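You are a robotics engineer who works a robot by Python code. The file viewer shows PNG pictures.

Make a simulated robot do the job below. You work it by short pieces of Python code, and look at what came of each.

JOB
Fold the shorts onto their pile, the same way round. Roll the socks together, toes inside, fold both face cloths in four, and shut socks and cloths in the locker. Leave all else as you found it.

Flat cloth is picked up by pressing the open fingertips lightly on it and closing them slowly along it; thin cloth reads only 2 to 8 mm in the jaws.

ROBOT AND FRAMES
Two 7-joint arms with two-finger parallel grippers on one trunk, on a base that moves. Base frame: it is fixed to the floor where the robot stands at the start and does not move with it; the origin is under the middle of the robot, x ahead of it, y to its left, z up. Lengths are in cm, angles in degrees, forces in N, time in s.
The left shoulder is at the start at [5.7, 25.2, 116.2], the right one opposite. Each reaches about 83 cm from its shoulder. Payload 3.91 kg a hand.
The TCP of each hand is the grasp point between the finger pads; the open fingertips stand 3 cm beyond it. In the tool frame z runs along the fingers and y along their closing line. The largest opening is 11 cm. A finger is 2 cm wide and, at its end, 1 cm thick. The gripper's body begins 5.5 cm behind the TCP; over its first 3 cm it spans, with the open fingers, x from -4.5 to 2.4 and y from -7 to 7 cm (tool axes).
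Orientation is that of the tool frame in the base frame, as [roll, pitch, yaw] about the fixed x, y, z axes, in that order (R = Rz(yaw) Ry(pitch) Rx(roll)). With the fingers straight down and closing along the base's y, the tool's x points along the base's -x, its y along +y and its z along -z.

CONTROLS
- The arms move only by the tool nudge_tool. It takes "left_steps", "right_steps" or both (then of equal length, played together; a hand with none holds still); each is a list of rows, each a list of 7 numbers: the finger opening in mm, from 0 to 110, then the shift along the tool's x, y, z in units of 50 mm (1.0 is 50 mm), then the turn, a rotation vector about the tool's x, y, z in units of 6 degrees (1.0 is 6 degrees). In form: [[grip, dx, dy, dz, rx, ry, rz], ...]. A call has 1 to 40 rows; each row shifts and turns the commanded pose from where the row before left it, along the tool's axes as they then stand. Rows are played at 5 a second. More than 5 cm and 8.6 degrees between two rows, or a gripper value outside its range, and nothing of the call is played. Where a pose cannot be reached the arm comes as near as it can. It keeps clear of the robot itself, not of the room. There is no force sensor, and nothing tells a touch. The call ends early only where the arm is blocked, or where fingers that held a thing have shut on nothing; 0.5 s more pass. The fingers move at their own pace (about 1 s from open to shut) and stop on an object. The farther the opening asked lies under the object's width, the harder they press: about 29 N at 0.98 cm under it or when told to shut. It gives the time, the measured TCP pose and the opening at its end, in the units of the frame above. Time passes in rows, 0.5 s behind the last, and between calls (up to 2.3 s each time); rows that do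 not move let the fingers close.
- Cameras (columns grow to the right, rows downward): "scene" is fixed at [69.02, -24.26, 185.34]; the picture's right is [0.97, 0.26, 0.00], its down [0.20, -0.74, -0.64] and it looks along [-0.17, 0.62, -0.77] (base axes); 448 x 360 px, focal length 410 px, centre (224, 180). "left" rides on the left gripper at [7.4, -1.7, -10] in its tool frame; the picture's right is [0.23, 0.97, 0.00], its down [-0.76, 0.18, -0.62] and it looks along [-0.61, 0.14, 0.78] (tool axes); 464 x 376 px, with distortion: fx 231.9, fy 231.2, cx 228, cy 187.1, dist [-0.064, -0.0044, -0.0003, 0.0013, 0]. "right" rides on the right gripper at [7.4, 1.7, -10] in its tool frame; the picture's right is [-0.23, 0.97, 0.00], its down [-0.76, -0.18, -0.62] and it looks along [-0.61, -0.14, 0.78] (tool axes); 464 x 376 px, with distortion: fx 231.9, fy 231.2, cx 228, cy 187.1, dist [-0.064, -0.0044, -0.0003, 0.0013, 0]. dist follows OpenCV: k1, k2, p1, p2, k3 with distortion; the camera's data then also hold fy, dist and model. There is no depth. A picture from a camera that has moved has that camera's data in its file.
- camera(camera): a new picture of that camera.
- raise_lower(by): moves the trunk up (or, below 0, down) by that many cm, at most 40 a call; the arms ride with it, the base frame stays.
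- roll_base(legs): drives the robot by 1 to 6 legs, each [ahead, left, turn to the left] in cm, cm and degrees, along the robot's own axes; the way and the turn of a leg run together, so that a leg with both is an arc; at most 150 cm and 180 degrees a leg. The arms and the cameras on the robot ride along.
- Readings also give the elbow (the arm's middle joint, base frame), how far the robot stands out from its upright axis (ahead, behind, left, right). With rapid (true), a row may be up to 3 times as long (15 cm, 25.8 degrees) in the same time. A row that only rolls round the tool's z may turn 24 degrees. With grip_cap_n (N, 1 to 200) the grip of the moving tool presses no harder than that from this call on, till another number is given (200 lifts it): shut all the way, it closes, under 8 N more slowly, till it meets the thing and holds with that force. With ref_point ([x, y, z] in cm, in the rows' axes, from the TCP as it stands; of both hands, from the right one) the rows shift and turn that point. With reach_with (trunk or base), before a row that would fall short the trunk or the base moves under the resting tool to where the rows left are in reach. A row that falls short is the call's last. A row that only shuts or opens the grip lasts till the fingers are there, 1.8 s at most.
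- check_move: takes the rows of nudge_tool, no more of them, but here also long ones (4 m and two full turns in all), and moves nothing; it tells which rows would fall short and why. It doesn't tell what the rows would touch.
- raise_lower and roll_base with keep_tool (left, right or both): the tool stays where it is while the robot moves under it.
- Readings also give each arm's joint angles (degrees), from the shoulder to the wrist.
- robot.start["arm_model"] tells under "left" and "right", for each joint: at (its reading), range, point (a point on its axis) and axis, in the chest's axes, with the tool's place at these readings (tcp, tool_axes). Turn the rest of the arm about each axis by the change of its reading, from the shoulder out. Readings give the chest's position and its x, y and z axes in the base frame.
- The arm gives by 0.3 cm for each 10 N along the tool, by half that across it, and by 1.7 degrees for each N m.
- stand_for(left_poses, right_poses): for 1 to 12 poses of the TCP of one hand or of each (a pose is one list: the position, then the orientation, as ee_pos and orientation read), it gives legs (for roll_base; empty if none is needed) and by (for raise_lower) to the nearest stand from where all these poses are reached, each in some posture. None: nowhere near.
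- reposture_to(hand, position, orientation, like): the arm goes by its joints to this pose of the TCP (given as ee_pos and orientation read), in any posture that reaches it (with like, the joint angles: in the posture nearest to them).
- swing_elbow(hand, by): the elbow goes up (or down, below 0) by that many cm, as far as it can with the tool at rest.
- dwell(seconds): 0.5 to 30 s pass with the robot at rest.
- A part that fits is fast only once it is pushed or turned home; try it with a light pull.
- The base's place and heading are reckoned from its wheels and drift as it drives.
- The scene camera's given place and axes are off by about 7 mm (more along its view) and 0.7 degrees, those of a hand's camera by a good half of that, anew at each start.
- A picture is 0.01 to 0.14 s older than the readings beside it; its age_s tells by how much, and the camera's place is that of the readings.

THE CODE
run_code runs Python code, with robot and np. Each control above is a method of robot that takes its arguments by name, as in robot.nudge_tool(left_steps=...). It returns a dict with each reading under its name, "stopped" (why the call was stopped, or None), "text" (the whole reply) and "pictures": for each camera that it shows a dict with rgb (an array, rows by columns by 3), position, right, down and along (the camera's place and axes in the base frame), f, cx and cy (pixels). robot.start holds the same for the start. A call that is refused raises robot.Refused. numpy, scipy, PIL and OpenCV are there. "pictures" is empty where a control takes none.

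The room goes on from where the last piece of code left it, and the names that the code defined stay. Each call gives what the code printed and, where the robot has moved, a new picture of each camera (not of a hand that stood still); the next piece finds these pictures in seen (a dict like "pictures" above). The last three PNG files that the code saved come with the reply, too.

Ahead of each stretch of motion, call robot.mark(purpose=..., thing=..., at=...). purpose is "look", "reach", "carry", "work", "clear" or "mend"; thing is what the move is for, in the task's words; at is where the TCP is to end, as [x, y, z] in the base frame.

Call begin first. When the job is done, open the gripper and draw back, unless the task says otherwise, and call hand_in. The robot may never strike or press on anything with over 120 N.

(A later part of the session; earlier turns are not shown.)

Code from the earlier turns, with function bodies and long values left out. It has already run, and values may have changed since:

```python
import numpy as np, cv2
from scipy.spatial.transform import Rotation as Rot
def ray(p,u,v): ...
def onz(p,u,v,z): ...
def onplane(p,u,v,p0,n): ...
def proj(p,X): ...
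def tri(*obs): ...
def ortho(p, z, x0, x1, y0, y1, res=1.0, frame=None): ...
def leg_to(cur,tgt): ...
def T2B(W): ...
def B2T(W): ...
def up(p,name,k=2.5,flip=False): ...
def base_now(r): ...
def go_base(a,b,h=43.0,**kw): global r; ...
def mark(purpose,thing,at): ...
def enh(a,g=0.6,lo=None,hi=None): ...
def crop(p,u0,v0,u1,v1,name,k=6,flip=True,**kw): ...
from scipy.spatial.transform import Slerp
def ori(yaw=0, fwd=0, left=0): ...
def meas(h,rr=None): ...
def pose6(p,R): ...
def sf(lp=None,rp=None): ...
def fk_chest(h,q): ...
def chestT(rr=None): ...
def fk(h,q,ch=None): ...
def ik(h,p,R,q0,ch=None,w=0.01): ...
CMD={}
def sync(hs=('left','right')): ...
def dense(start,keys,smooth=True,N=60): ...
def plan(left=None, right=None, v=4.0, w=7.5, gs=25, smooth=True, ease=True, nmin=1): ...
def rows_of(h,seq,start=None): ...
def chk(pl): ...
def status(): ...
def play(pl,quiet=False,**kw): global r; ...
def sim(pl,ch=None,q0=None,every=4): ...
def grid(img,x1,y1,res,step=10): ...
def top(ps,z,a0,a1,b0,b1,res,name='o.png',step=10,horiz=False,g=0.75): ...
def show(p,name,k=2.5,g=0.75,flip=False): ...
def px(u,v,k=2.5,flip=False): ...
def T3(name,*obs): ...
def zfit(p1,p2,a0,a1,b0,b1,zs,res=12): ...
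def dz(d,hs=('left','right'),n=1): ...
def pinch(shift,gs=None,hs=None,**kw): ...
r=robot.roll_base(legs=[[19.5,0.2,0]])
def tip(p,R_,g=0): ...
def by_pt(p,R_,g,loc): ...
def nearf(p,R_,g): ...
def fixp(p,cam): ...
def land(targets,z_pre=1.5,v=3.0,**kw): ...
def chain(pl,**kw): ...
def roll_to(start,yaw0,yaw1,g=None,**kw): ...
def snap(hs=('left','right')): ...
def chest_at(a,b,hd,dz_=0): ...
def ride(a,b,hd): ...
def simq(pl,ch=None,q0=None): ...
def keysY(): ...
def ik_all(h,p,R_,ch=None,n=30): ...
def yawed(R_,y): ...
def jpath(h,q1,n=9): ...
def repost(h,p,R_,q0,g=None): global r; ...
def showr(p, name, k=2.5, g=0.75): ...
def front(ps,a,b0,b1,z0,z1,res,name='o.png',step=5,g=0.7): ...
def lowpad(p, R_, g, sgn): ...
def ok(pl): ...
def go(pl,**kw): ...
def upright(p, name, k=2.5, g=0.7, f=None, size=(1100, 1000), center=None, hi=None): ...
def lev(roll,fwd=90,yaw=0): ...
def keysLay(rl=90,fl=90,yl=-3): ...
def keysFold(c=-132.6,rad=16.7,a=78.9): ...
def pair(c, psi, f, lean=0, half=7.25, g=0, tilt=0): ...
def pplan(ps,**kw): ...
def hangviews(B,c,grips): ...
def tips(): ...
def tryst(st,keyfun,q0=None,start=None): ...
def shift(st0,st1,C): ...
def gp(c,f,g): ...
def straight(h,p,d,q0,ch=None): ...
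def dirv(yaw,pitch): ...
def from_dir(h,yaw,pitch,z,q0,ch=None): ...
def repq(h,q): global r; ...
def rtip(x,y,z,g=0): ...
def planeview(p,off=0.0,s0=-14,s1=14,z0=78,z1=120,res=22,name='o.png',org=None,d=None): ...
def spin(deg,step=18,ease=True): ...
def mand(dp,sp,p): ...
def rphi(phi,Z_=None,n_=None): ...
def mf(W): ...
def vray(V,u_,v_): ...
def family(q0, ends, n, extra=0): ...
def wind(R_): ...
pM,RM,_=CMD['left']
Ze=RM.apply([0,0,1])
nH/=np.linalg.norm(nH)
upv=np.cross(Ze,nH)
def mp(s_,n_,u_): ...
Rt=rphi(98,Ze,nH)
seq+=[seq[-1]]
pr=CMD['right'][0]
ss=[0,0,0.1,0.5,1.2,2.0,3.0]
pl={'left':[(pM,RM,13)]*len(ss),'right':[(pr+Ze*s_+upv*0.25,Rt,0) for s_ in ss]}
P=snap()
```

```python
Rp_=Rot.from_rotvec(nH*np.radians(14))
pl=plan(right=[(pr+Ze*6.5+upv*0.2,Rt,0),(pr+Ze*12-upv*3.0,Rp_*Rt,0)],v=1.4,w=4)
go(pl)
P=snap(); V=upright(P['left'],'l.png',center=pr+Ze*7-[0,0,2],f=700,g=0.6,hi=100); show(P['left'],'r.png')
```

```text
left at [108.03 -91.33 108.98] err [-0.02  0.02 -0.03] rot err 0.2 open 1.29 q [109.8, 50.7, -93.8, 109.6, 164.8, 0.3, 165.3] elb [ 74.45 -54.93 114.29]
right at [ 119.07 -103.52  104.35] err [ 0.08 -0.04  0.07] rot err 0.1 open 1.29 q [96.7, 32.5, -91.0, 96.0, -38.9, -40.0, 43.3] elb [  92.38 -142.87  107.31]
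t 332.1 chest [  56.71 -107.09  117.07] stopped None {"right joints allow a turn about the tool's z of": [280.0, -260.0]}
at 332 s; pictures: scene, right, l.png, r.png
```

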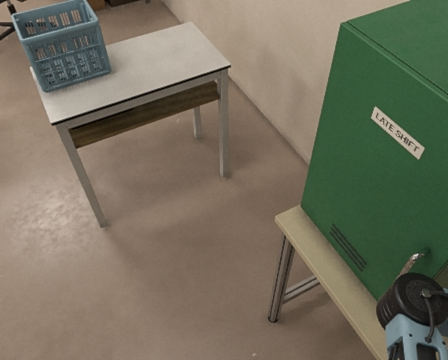

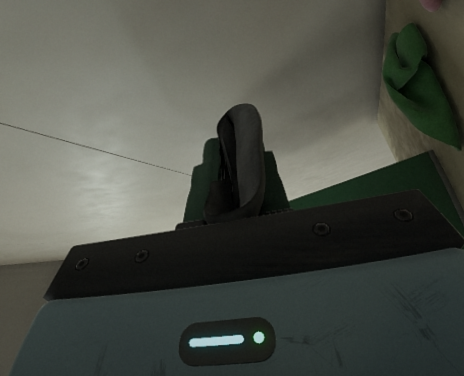

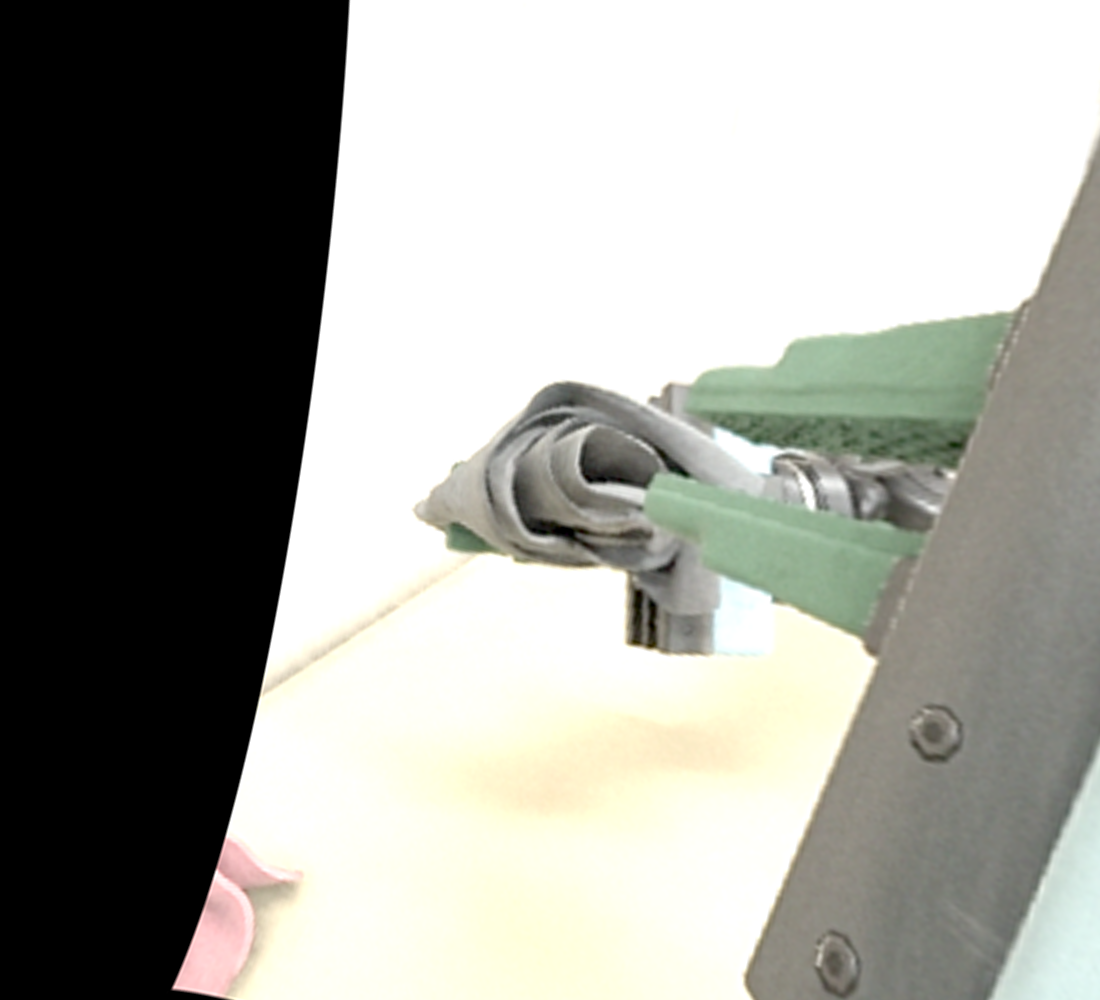

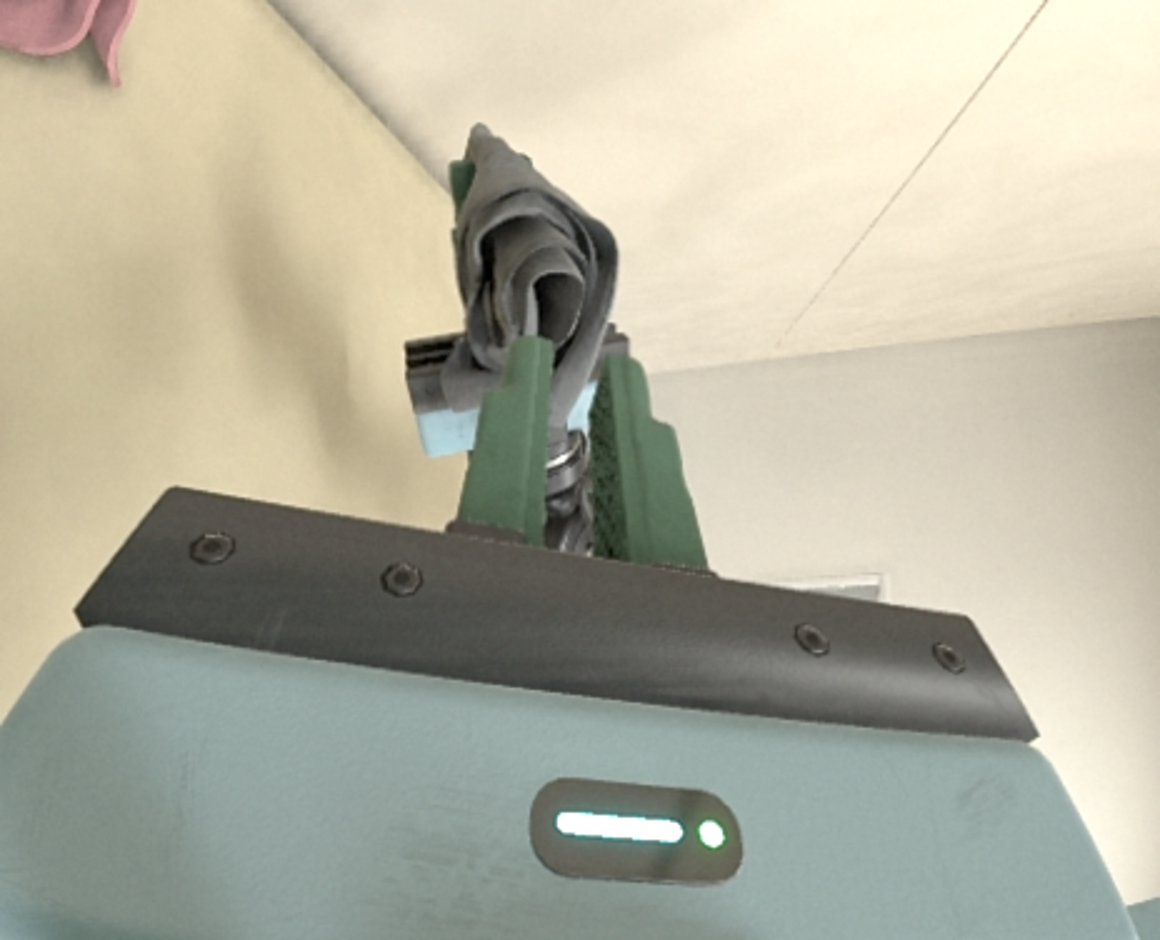

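```python
def rroll(phi,yaw,pitch):
    Z_=dirv(yaw,pitch); n_=dirv(yaw+90,0); return rphi(phi,Z_,n_)
print(np.degrees((rroll(98,-47,-20).inv()*CMD['right'][1]).magnitude()))
pl=plan(right=[((116,-103.5,101),rroll(55,-50,-18),0),((112,-103,97),rroll(8,-55,-12),0)],v=2,w=6.5)
sim(pl,every=3)
mark('work','socks',(112,-103,97))
go(pl)
P=snap(); V=upright(P['left'],'l.png',center=CMD['right'][0]+[-2,3,0],f=900,g=0.6,hi=110); show(P['right'],'r.png',flip=True)
```

```text
3.8111279378075875
right 0 [ 118.78 -103.48  104.03] [ 99.  33. -93.  97. -34. -39.  41.] e 0.0 0.0 elb [  92.53 -143.2   108.28]
right 3 [ 117.46 -103.5   102.56] [ 116.   34. -108.  100.   -5.  -29.   31.] e 0.0 0.0 elb [  93.35 -143.75  116.23]
right 6 [ 116.12 -103.5   101.13] [ 137.   25. -132.   97.   21.  -13.   29.] e 0.0 0.0 elb [  93.   -139.49  126.54]
right 9 [ 114.51 -103.41   99.46] [ 135.   23. -125.   91.  100.  -26.  -48.] e 0.0 0.2 elb [  93.46 -138.19  126.06]
right 12 [ 112.84 -103.16   97.81] [ 131.   18. -119.   79.  116.  -49.  -64.] e 0.0 0.0 elb [  94.45 -134.69  124.35]
right 14 [ 112. -103.   97.] [ 129.   13. -118.   72.  121.  -60.  -68.] e 0.0 0.0 elb [  94.78 -131.98  123.53]
left at [108.03 -91.33 108.97] err [-0.03  0.03 -0.04] rot err 0.2 open 1.29 q [109.7, 50.7, -93.7, 109.6, 164.8, 0.3, 165.2] elb [ 74.45 -54.93 114.29]
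right at [ 112.02 -102.97   97.06] err [0.02 0.03 0.06] rot err 0.3 open 1.2 q [102.6, 15.0, -71.5, 71.3, 81.3, -88.4, -62.3] elb [  95.06 -132.82  110.61]
t 337.6 chest [  56.7  -107.07  117.09] stopped None {"right joints allow a turn about the tool's z of": [250.0, -110.0]}
at 339 s; pictures: scene, right, l.png, r.png
```

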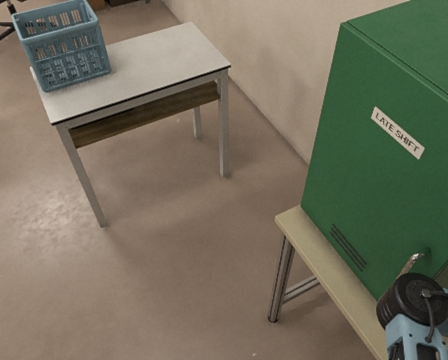

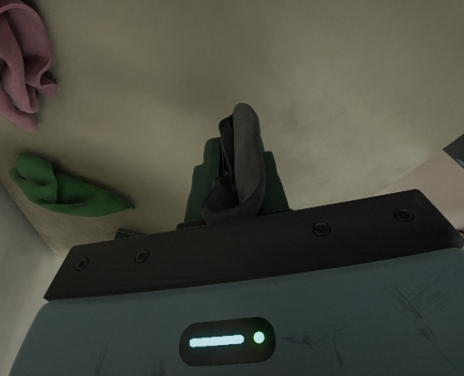

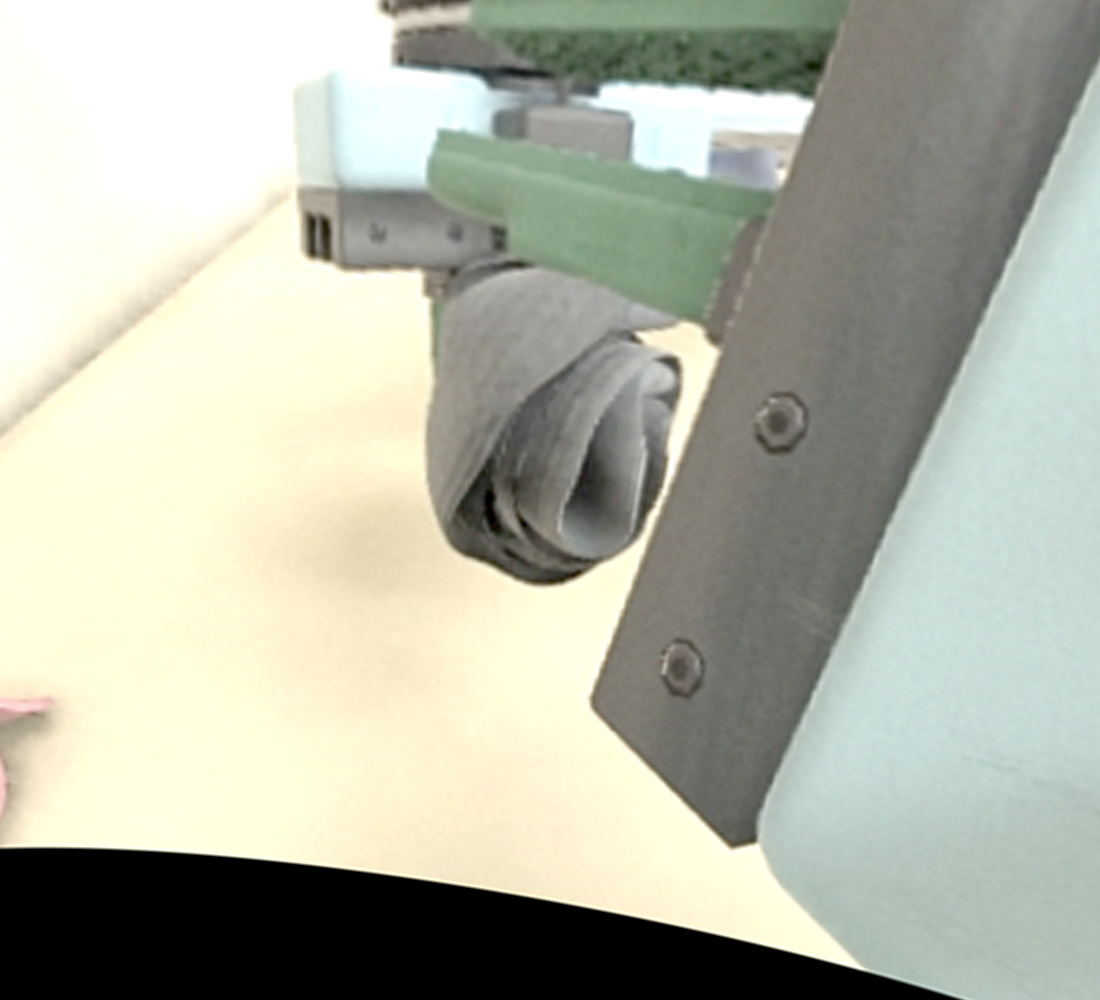

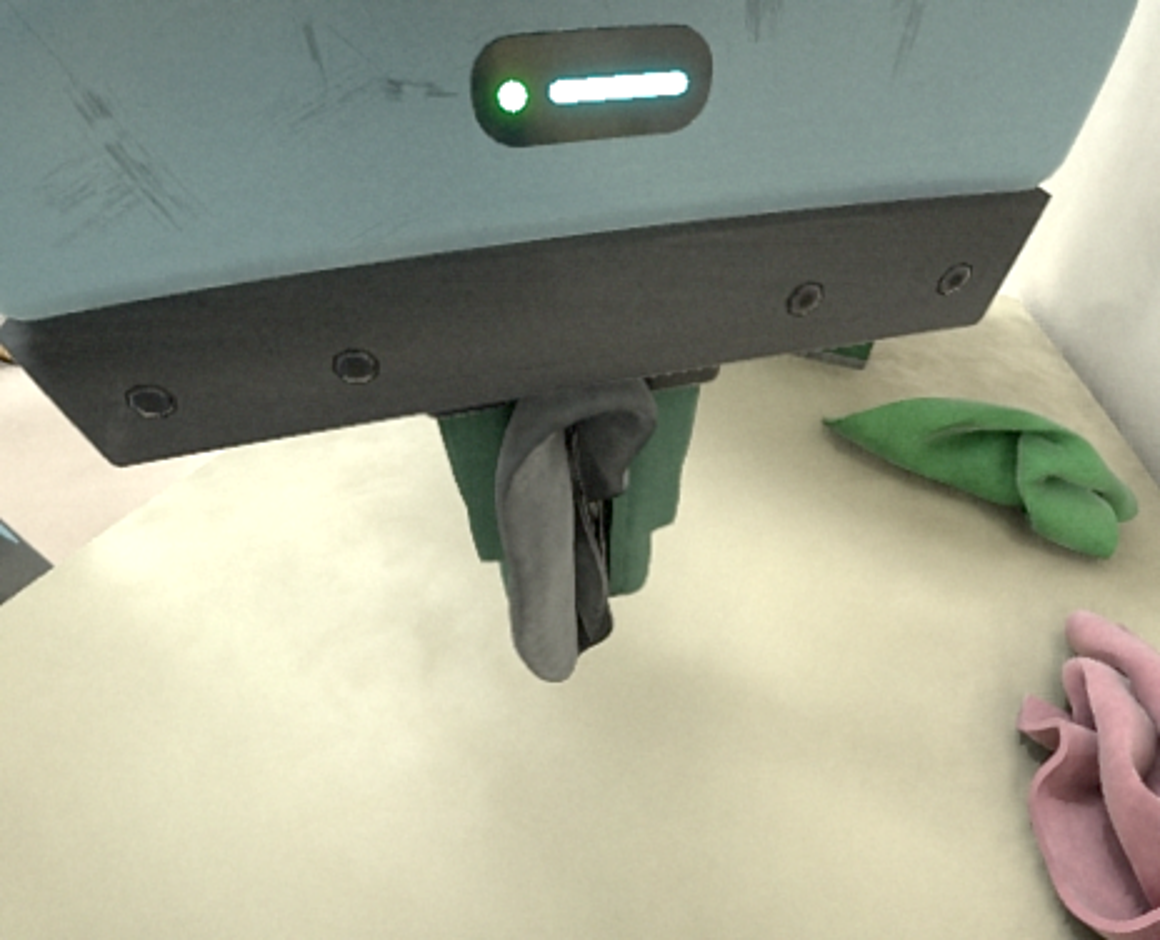

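```python
q0=np.array(r['left_joint angles'])
qq=np.array([103,55,-86,115,78,-14,45.]); pp,Rm,pts=fk('left',qq); print(pp,Rm[:,2],Rm[:,0],pts[3]); jpath('left',qq)
mark('clear','socks',pp)
repq('left',qq); sync(('left',)); status()
P=snap(); V=upright(P['left'],'l.png',center=CMD['right'][0]+[-2,3,0],f=1000,g=0.6,hi=110)
```

```text
[105.1  -89.85 105.61] [ 0.61 -0.74 -0.27] [-0.64 -0.25 -0.73] [ 72.1  -53.53 112.29]
  0.00 [108.03 -91.33 108.97] z-axis [ 0.63 -0.77 -0.1 ] elb [ 74.46 -54.89 114.24] wr [ 96.03 -76.71 110.87]
  0.12 [107.25 -91.59 108.92] z-axis [ 0.61 -0.79 -0.1 ] elb [ 74.18 -54.71 113.97] wr [ 95.72 -76.6  110.85]
  0.25 [106.52 -91.76 108.68] z-axis [ 0.58 -0.8  -0.11] elb [ 73.9  -54.54 113.71] wr [ 95.41 -76.48 110.83]
  0.38 [105.88 -91.81 108.28] z-axis [ 0.57 -0.81 -0.13] elb [ 73.61 -54.36 113.45] wr [ 95.1  -76.37 110.82]
  0.50 [105.38 -91.73 107.77] z-axis [ 0.56 -0.81 -0.16] elb [ 73.32 -54.19 113.2 ] wr [ 94.78 -76.24 110.81]
  0.62 [105.04 -91.49 107.18] z-axis [ 0.56 -0.81 -0.19] elb [ 73.02 -54.02 112.96] wr [ 94.46 -76.12 110.8 ]
  0.75 [104.88 -91.1  106.58] z-axis [ 0.56 -0.79 -0.22] elb [ 72.72 -53.86 112.73] wr [ 94.14 -75.99 110.8 ]
  0.88 [104.9  -90.55 106.04] z-axis [ 0.58 -0.77 -0.25] elb [ 72.41 -53.69 112.51] wr [ 93.82 -75.86 110.81]
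  1.00 [105.1  -89.85 105.61] z-axis [ 0.61 -0.74 -0.27] elb [ 72.1  -53.53 112.29] wr [ 93.5  -75.73 110.82]
stopped None
left at [105.12 -89.82 105.63] err [0. 0. 0.] rot err 0.0 open 1.29 q [102.3, 55.0, -84.9, 114.9, 79.2, -14.4, 43.3] elb [ 72.06 -53.53 112.01]
right at [ 112.04 -102.98   97.07] err [0.04 0.02 0.07] rot err 0.0 open 1.2 q [102.6, 15.2, -71.4, 71.6, 81.2, -88.2, -62.2] elb [  95.07 -132.95  110.51]
t 343.3 chest [  56.72 -107.08  117.03] stopped None {}
at 344 s; pictures: scene, left, l.png
```

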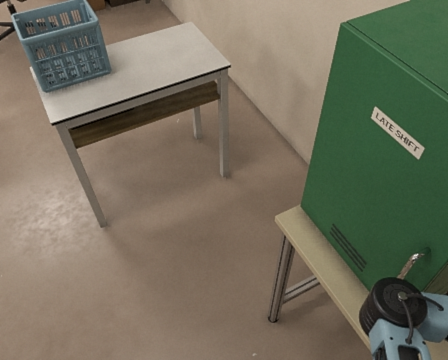

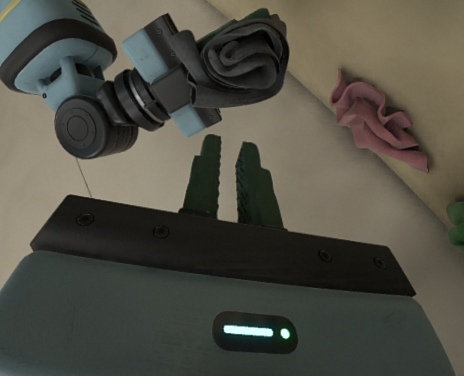

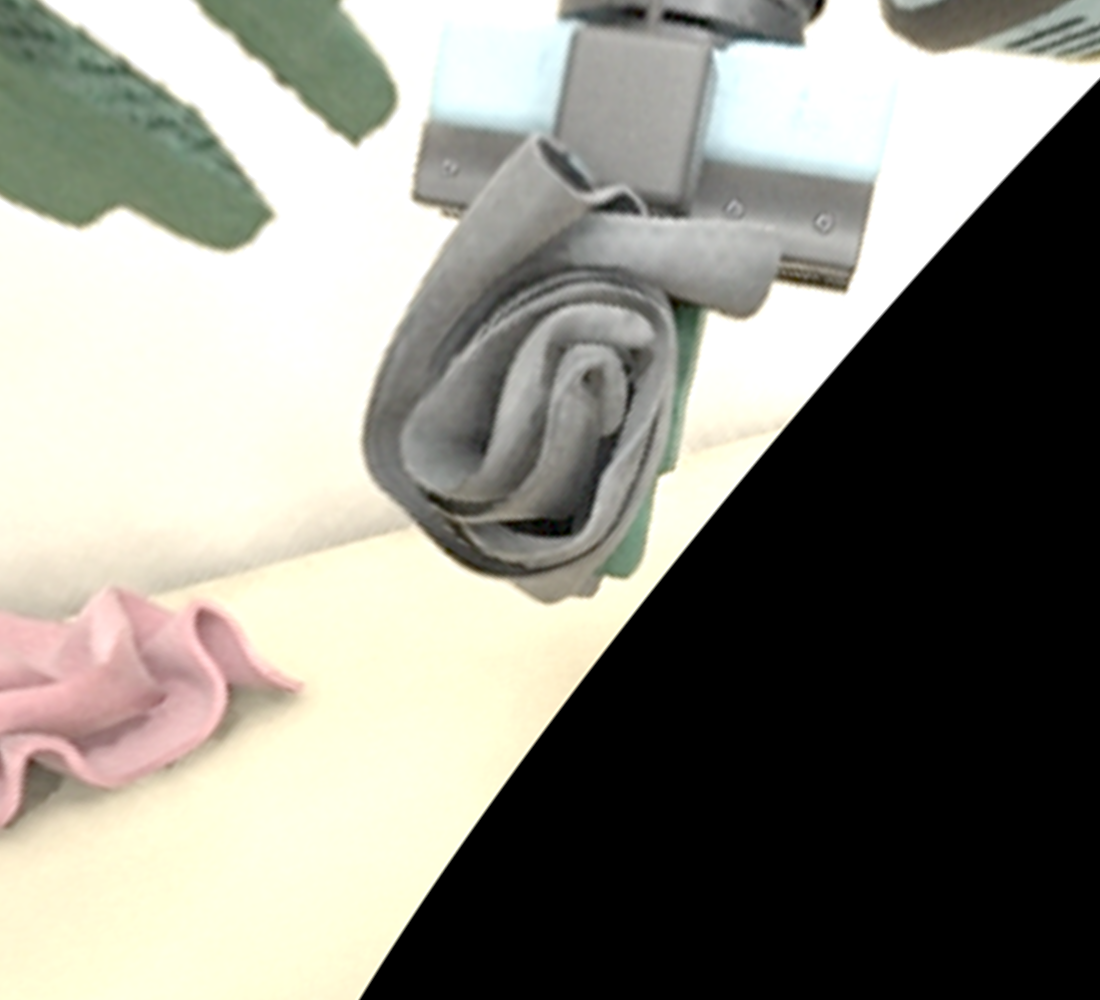

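```python
Rk=rroll(55,-12,-3); uk=dirv(78,0); Zk=dirv(-12,0)
sg=np.sign(-Rk.apply([0,1,0])[2]); print('sgn',sg)
tk=np.array([101.5,-74.5,80.95])   # inner tip edge of the lower finger
pk=lowpad(tk,Rk,12,sg); pk=(pk[0],Rk,0); print(pk[0])
RG=ori(0,30,0)
pl=plan(left=[((108,-78,104),Slerp([0,1],Rot.concatenate([CMD['left'][1],RG]))(0.55),30),((115,-67,99),RG,45)],
        right=[((108,-95,95),rroll(32,-35,-12),0),(pk[0]+uk*1.5+[0,0,6],rroll(52,-14,-8),0)],v=3,w=7)
pl=chain(pl,right=[(pk[0]+uk*1.2+[0,0,2],Rk,0),pk],v=1.5)
sim(pl,every=3); chk(pl)
```

```text
sgn 1.0
[101.17 -76.59  83.16]
left 0 [105.29 -88.44 105.57] [104.  56. -85. 115.  80. -18.  43.] e 0.0 0.0 elb [ 71.59 -53.16 112.68]
left 3 [107.1  -80.64 104.55] [112.  59. -88. 110.  82. -38.  41.] e 0.0 0.0 elb [ 70.68 -52.44 115.57]
left 6 [109.34 -74.94 103.12] [116.  56. -90. 102.  82. -50.  38.] e 0.0 0.0 elb [ 71.78 -53.06 116.82]
left 9 [112.16 -70.42 101.1 ] [117.  52. -93.  92.  80. -56.  34.] e 0.0 0.0 elb [ 73.9  -54.43 117.2 ]
left 12 [115. -67.  99.] [117.  46. -96.  80.  78. -60.  30.] e 0.0 0.0 elb [ 76.53 -56.45 117.16]
left 15 [115. -67.  99.] [117.  46. -96.  80.  78. -60.  30.] e 0.0 0.0 elb [ 76.53 -56.45 117.16]
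left 18 [115. -67.  99.] [117.  46. -96.  80.  78. -60.  30.] e 0.0 0.0 elb [ 76.53 -56.45 117.16]
right 0 [ 111.53 -102.14   96.8 ] [102.  16. -71.  74.  80. -86. -62.] e 0.0 0.0 elb [  94.97 -133.25  110.01]
right 3 [108.86 -96.96  95.51] [ 96.  16. -71.  85.  73. -72. -65.] e 0.0 0.0 elb [  94.26 -133.77  107.09]
right 6 [106.02 -89.99  93.63] [ 92.  11. -73.  85.  66. -61. -69.] e 0.0 0.0 elb [  93.44 -130.6   104.47]
right 9 [103.26 -81.94  91.29] [ 89.   1. -75.  76.  62. -50. -77.] e 0.0 0.0 elb [  91.87 -124.98  102.46]
right 12 [101.49 -75.12  89.16] [ 86. -10. -76.  62.  65. -40. -90.] e 0.0 0.0 elb [  89.46 -119.26  101.5 ]
right 15 [101.45 -75.31  85.98] [ 83.  -9. -78.  60.  63. -34. -95.] e 0.0 0.0 elb [  88.64 -119.54   99.86]
right 18 [101.17 -76.59  83.16] [ 80.  -7. -80.  61.  62. -31. -97.] e 0.0 0.0 elb [  88.16 -120.71   98.33]
19 rows: every row is in reach
at 344 s; pictures: scene
```

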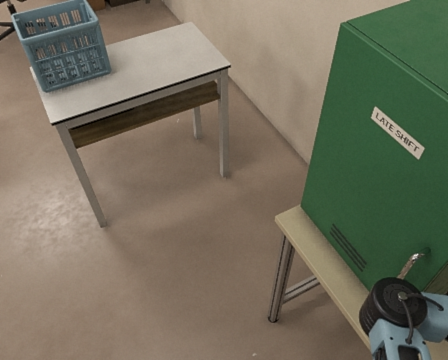

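```python
mark('carry','socks',pk[0])
go(pl)
P=snap(); show(P['right'],'r.png',flip=True); show(P['left'],'l.png',flip=True)
```

```text
left at [114.84 -66.96  98.93] err [-0.16  0.04 -0.07] rot err 0.3 open 4.51 q [116.1, 46.5, -94.5, 80.5, 77.6, -60.7, 29.8] elb [ 76.47 -56.39 116.91]
right at [101.31 -76.63  83.17] err [ 0.13 -0.04  0.01] rot err 0.1 open 1.2 q [79.6, -7.4, -79.0, 60.3, 62.1, -30.7, -97.7] elb [  87.97 -120.62   98.3 ]
t 347.6 chest [  56.68 -107.09  117.13] stopped None {"left joints allow a turn about the tool's z of": [200.0, -140.0], "right joints allow a turn about the tool's z of": [120.0, -270.0]}
at 349 s; pictures: scene, right, left, r.png, l.png
```

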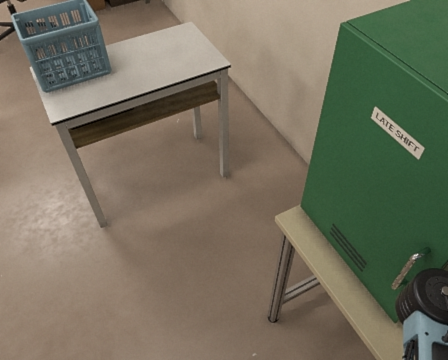

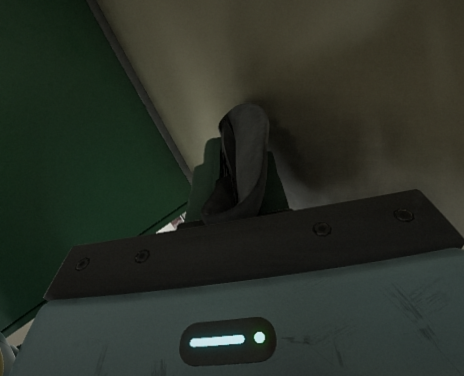

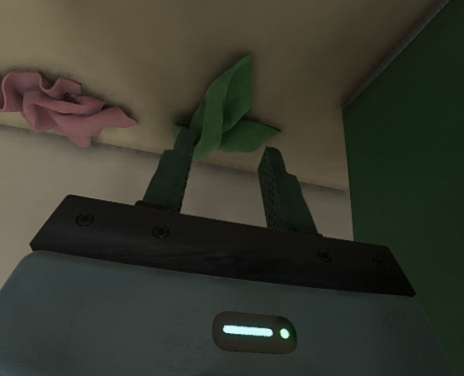

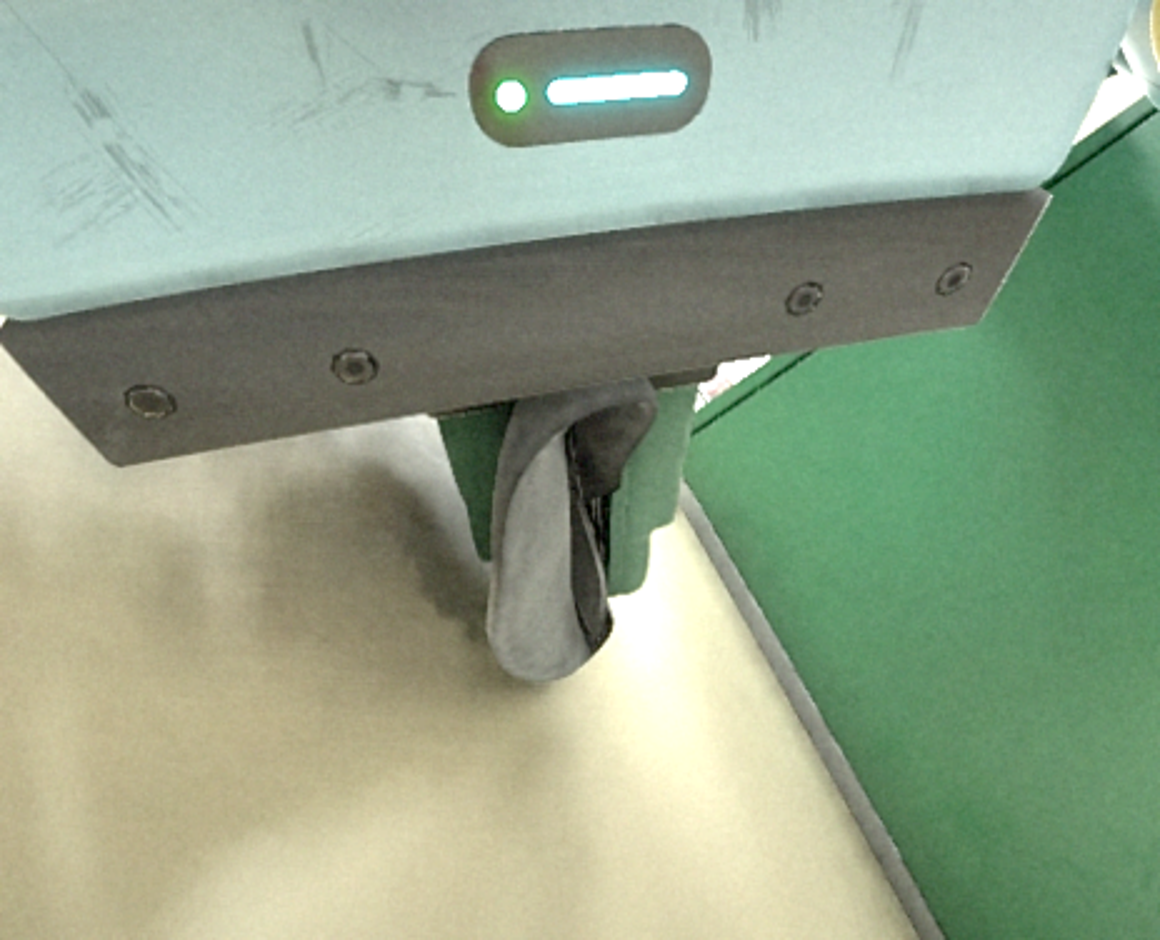

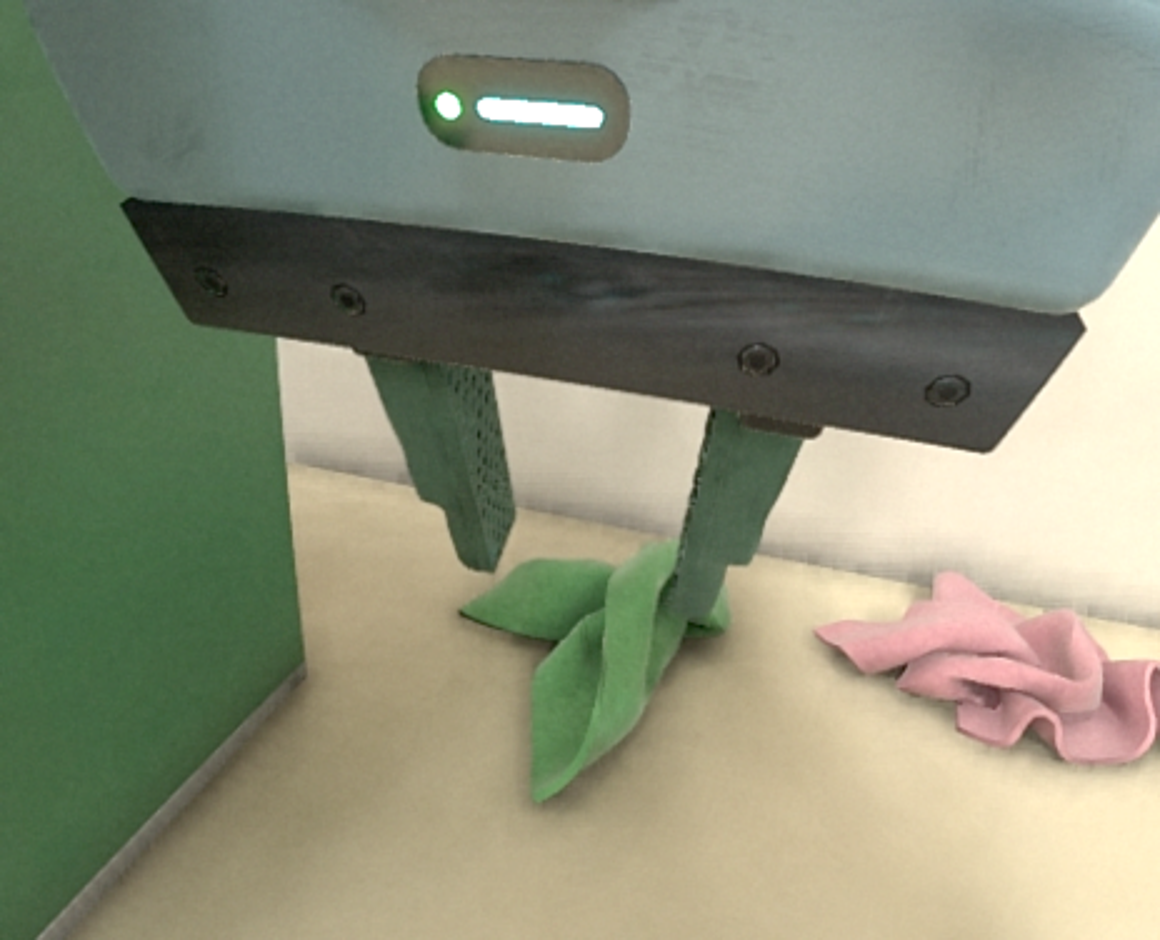

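```python
mark('clear','socks',(107,-85,92))
seq=[lowpad(tk+[0,0,0.02*i],Rk,g,sg) for i,g in enumerate([18,28,38,46])]
pl={'right':seq}
p_=seq[-1][0]
pl=chain(pl,right=[(p_+Zk*2.5-uk*0.8+[0,0,0.1],Rk,48),(p_+Zk*6-uk*2+[0,0,0.5],Rk,50),(p_+Zk*7-uk*5+[0,0,8],rroll(35,-12,0),55)],v=1.8)
go(pl,grip_cap_n=200)
P=snap(); show(P['right'],'r.png',flip=True,g=0.6); top([P['right']],82,84,114,-92,-62,25,step=2,g=0.6)
```

```text
left at [114.84 -66.97  98.92] err [-0.16  0.03 -0.08] rot err 0.3 open 4.51 q [116.3, 46.5, -94.5, 80.6, 77.6, -60.9, 29.8] elb [ 76.49 -56.41 116.78]
right at [107.3  -82.02  92.7 ] err [ 0.04 -0.02  0.09] rot err 0.3 open 5.49 q [98.5, -5.8, -78.7, 59.7, 73.8, -58.2, -97.3] elb [  92.59 -120.94  107.82]
t 352.3 chest [  56.72 -107.09  117.02] stopped None {"right joints allow a turn about the tool's z of": [280.0, -70.0]}
at 353 s; pictures: scene, right, r.png, o.png
```

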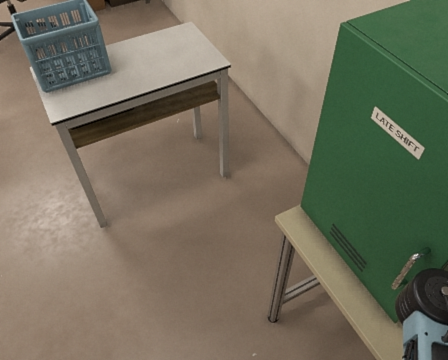

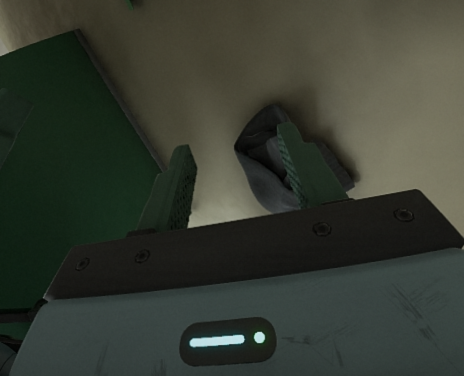

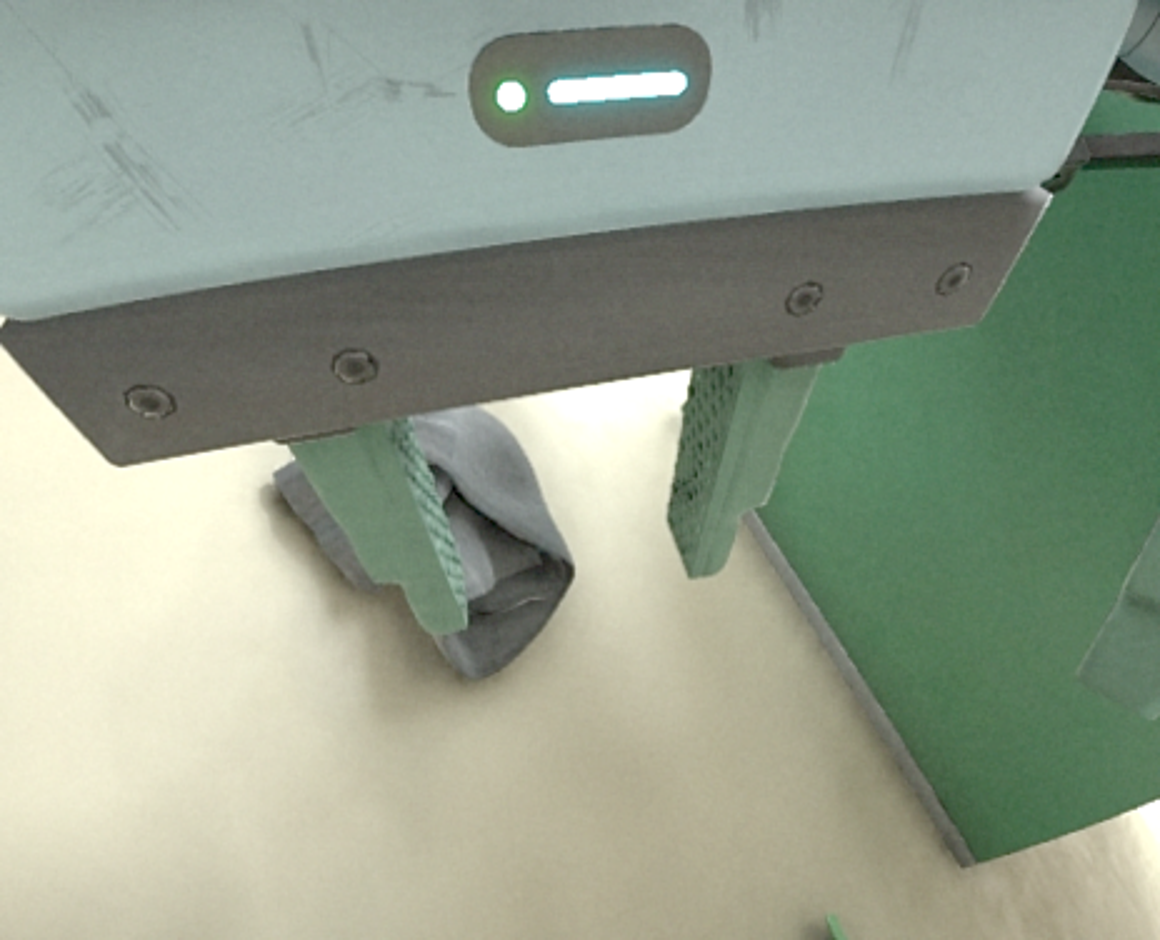

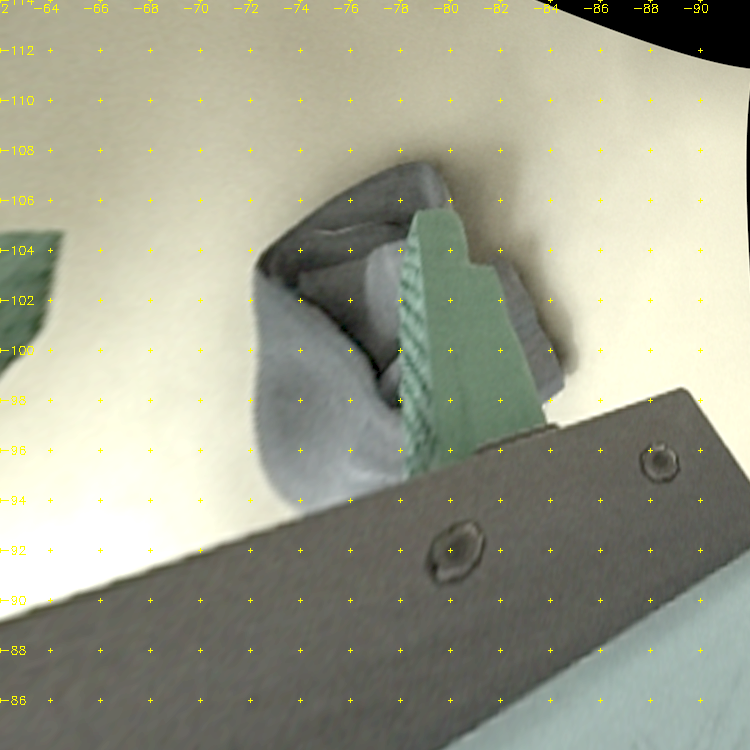

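```python
def avg(h,n=4):
    acc=[snap((h,))[h] for i in range(n)]; o=dict(acc[0]); o['rgb']=np.mean([a_['rgb'] for a_ in acc],0).astype(np.uint8); return o
PG1=avg('left')
VG1=upright(PG1,'l.png',center=(133,-66,81),f=1500,g=0.65,hi=120)
VP1=upright(PG1,'r.png',center=(139,-94,81),f=1700,g=0.65,hi=130)
top([PG1],80.5,112,153,-112,-48,18,step=5)
```

```text
at 353 s; pictures: l.png, r.png, o.png
```

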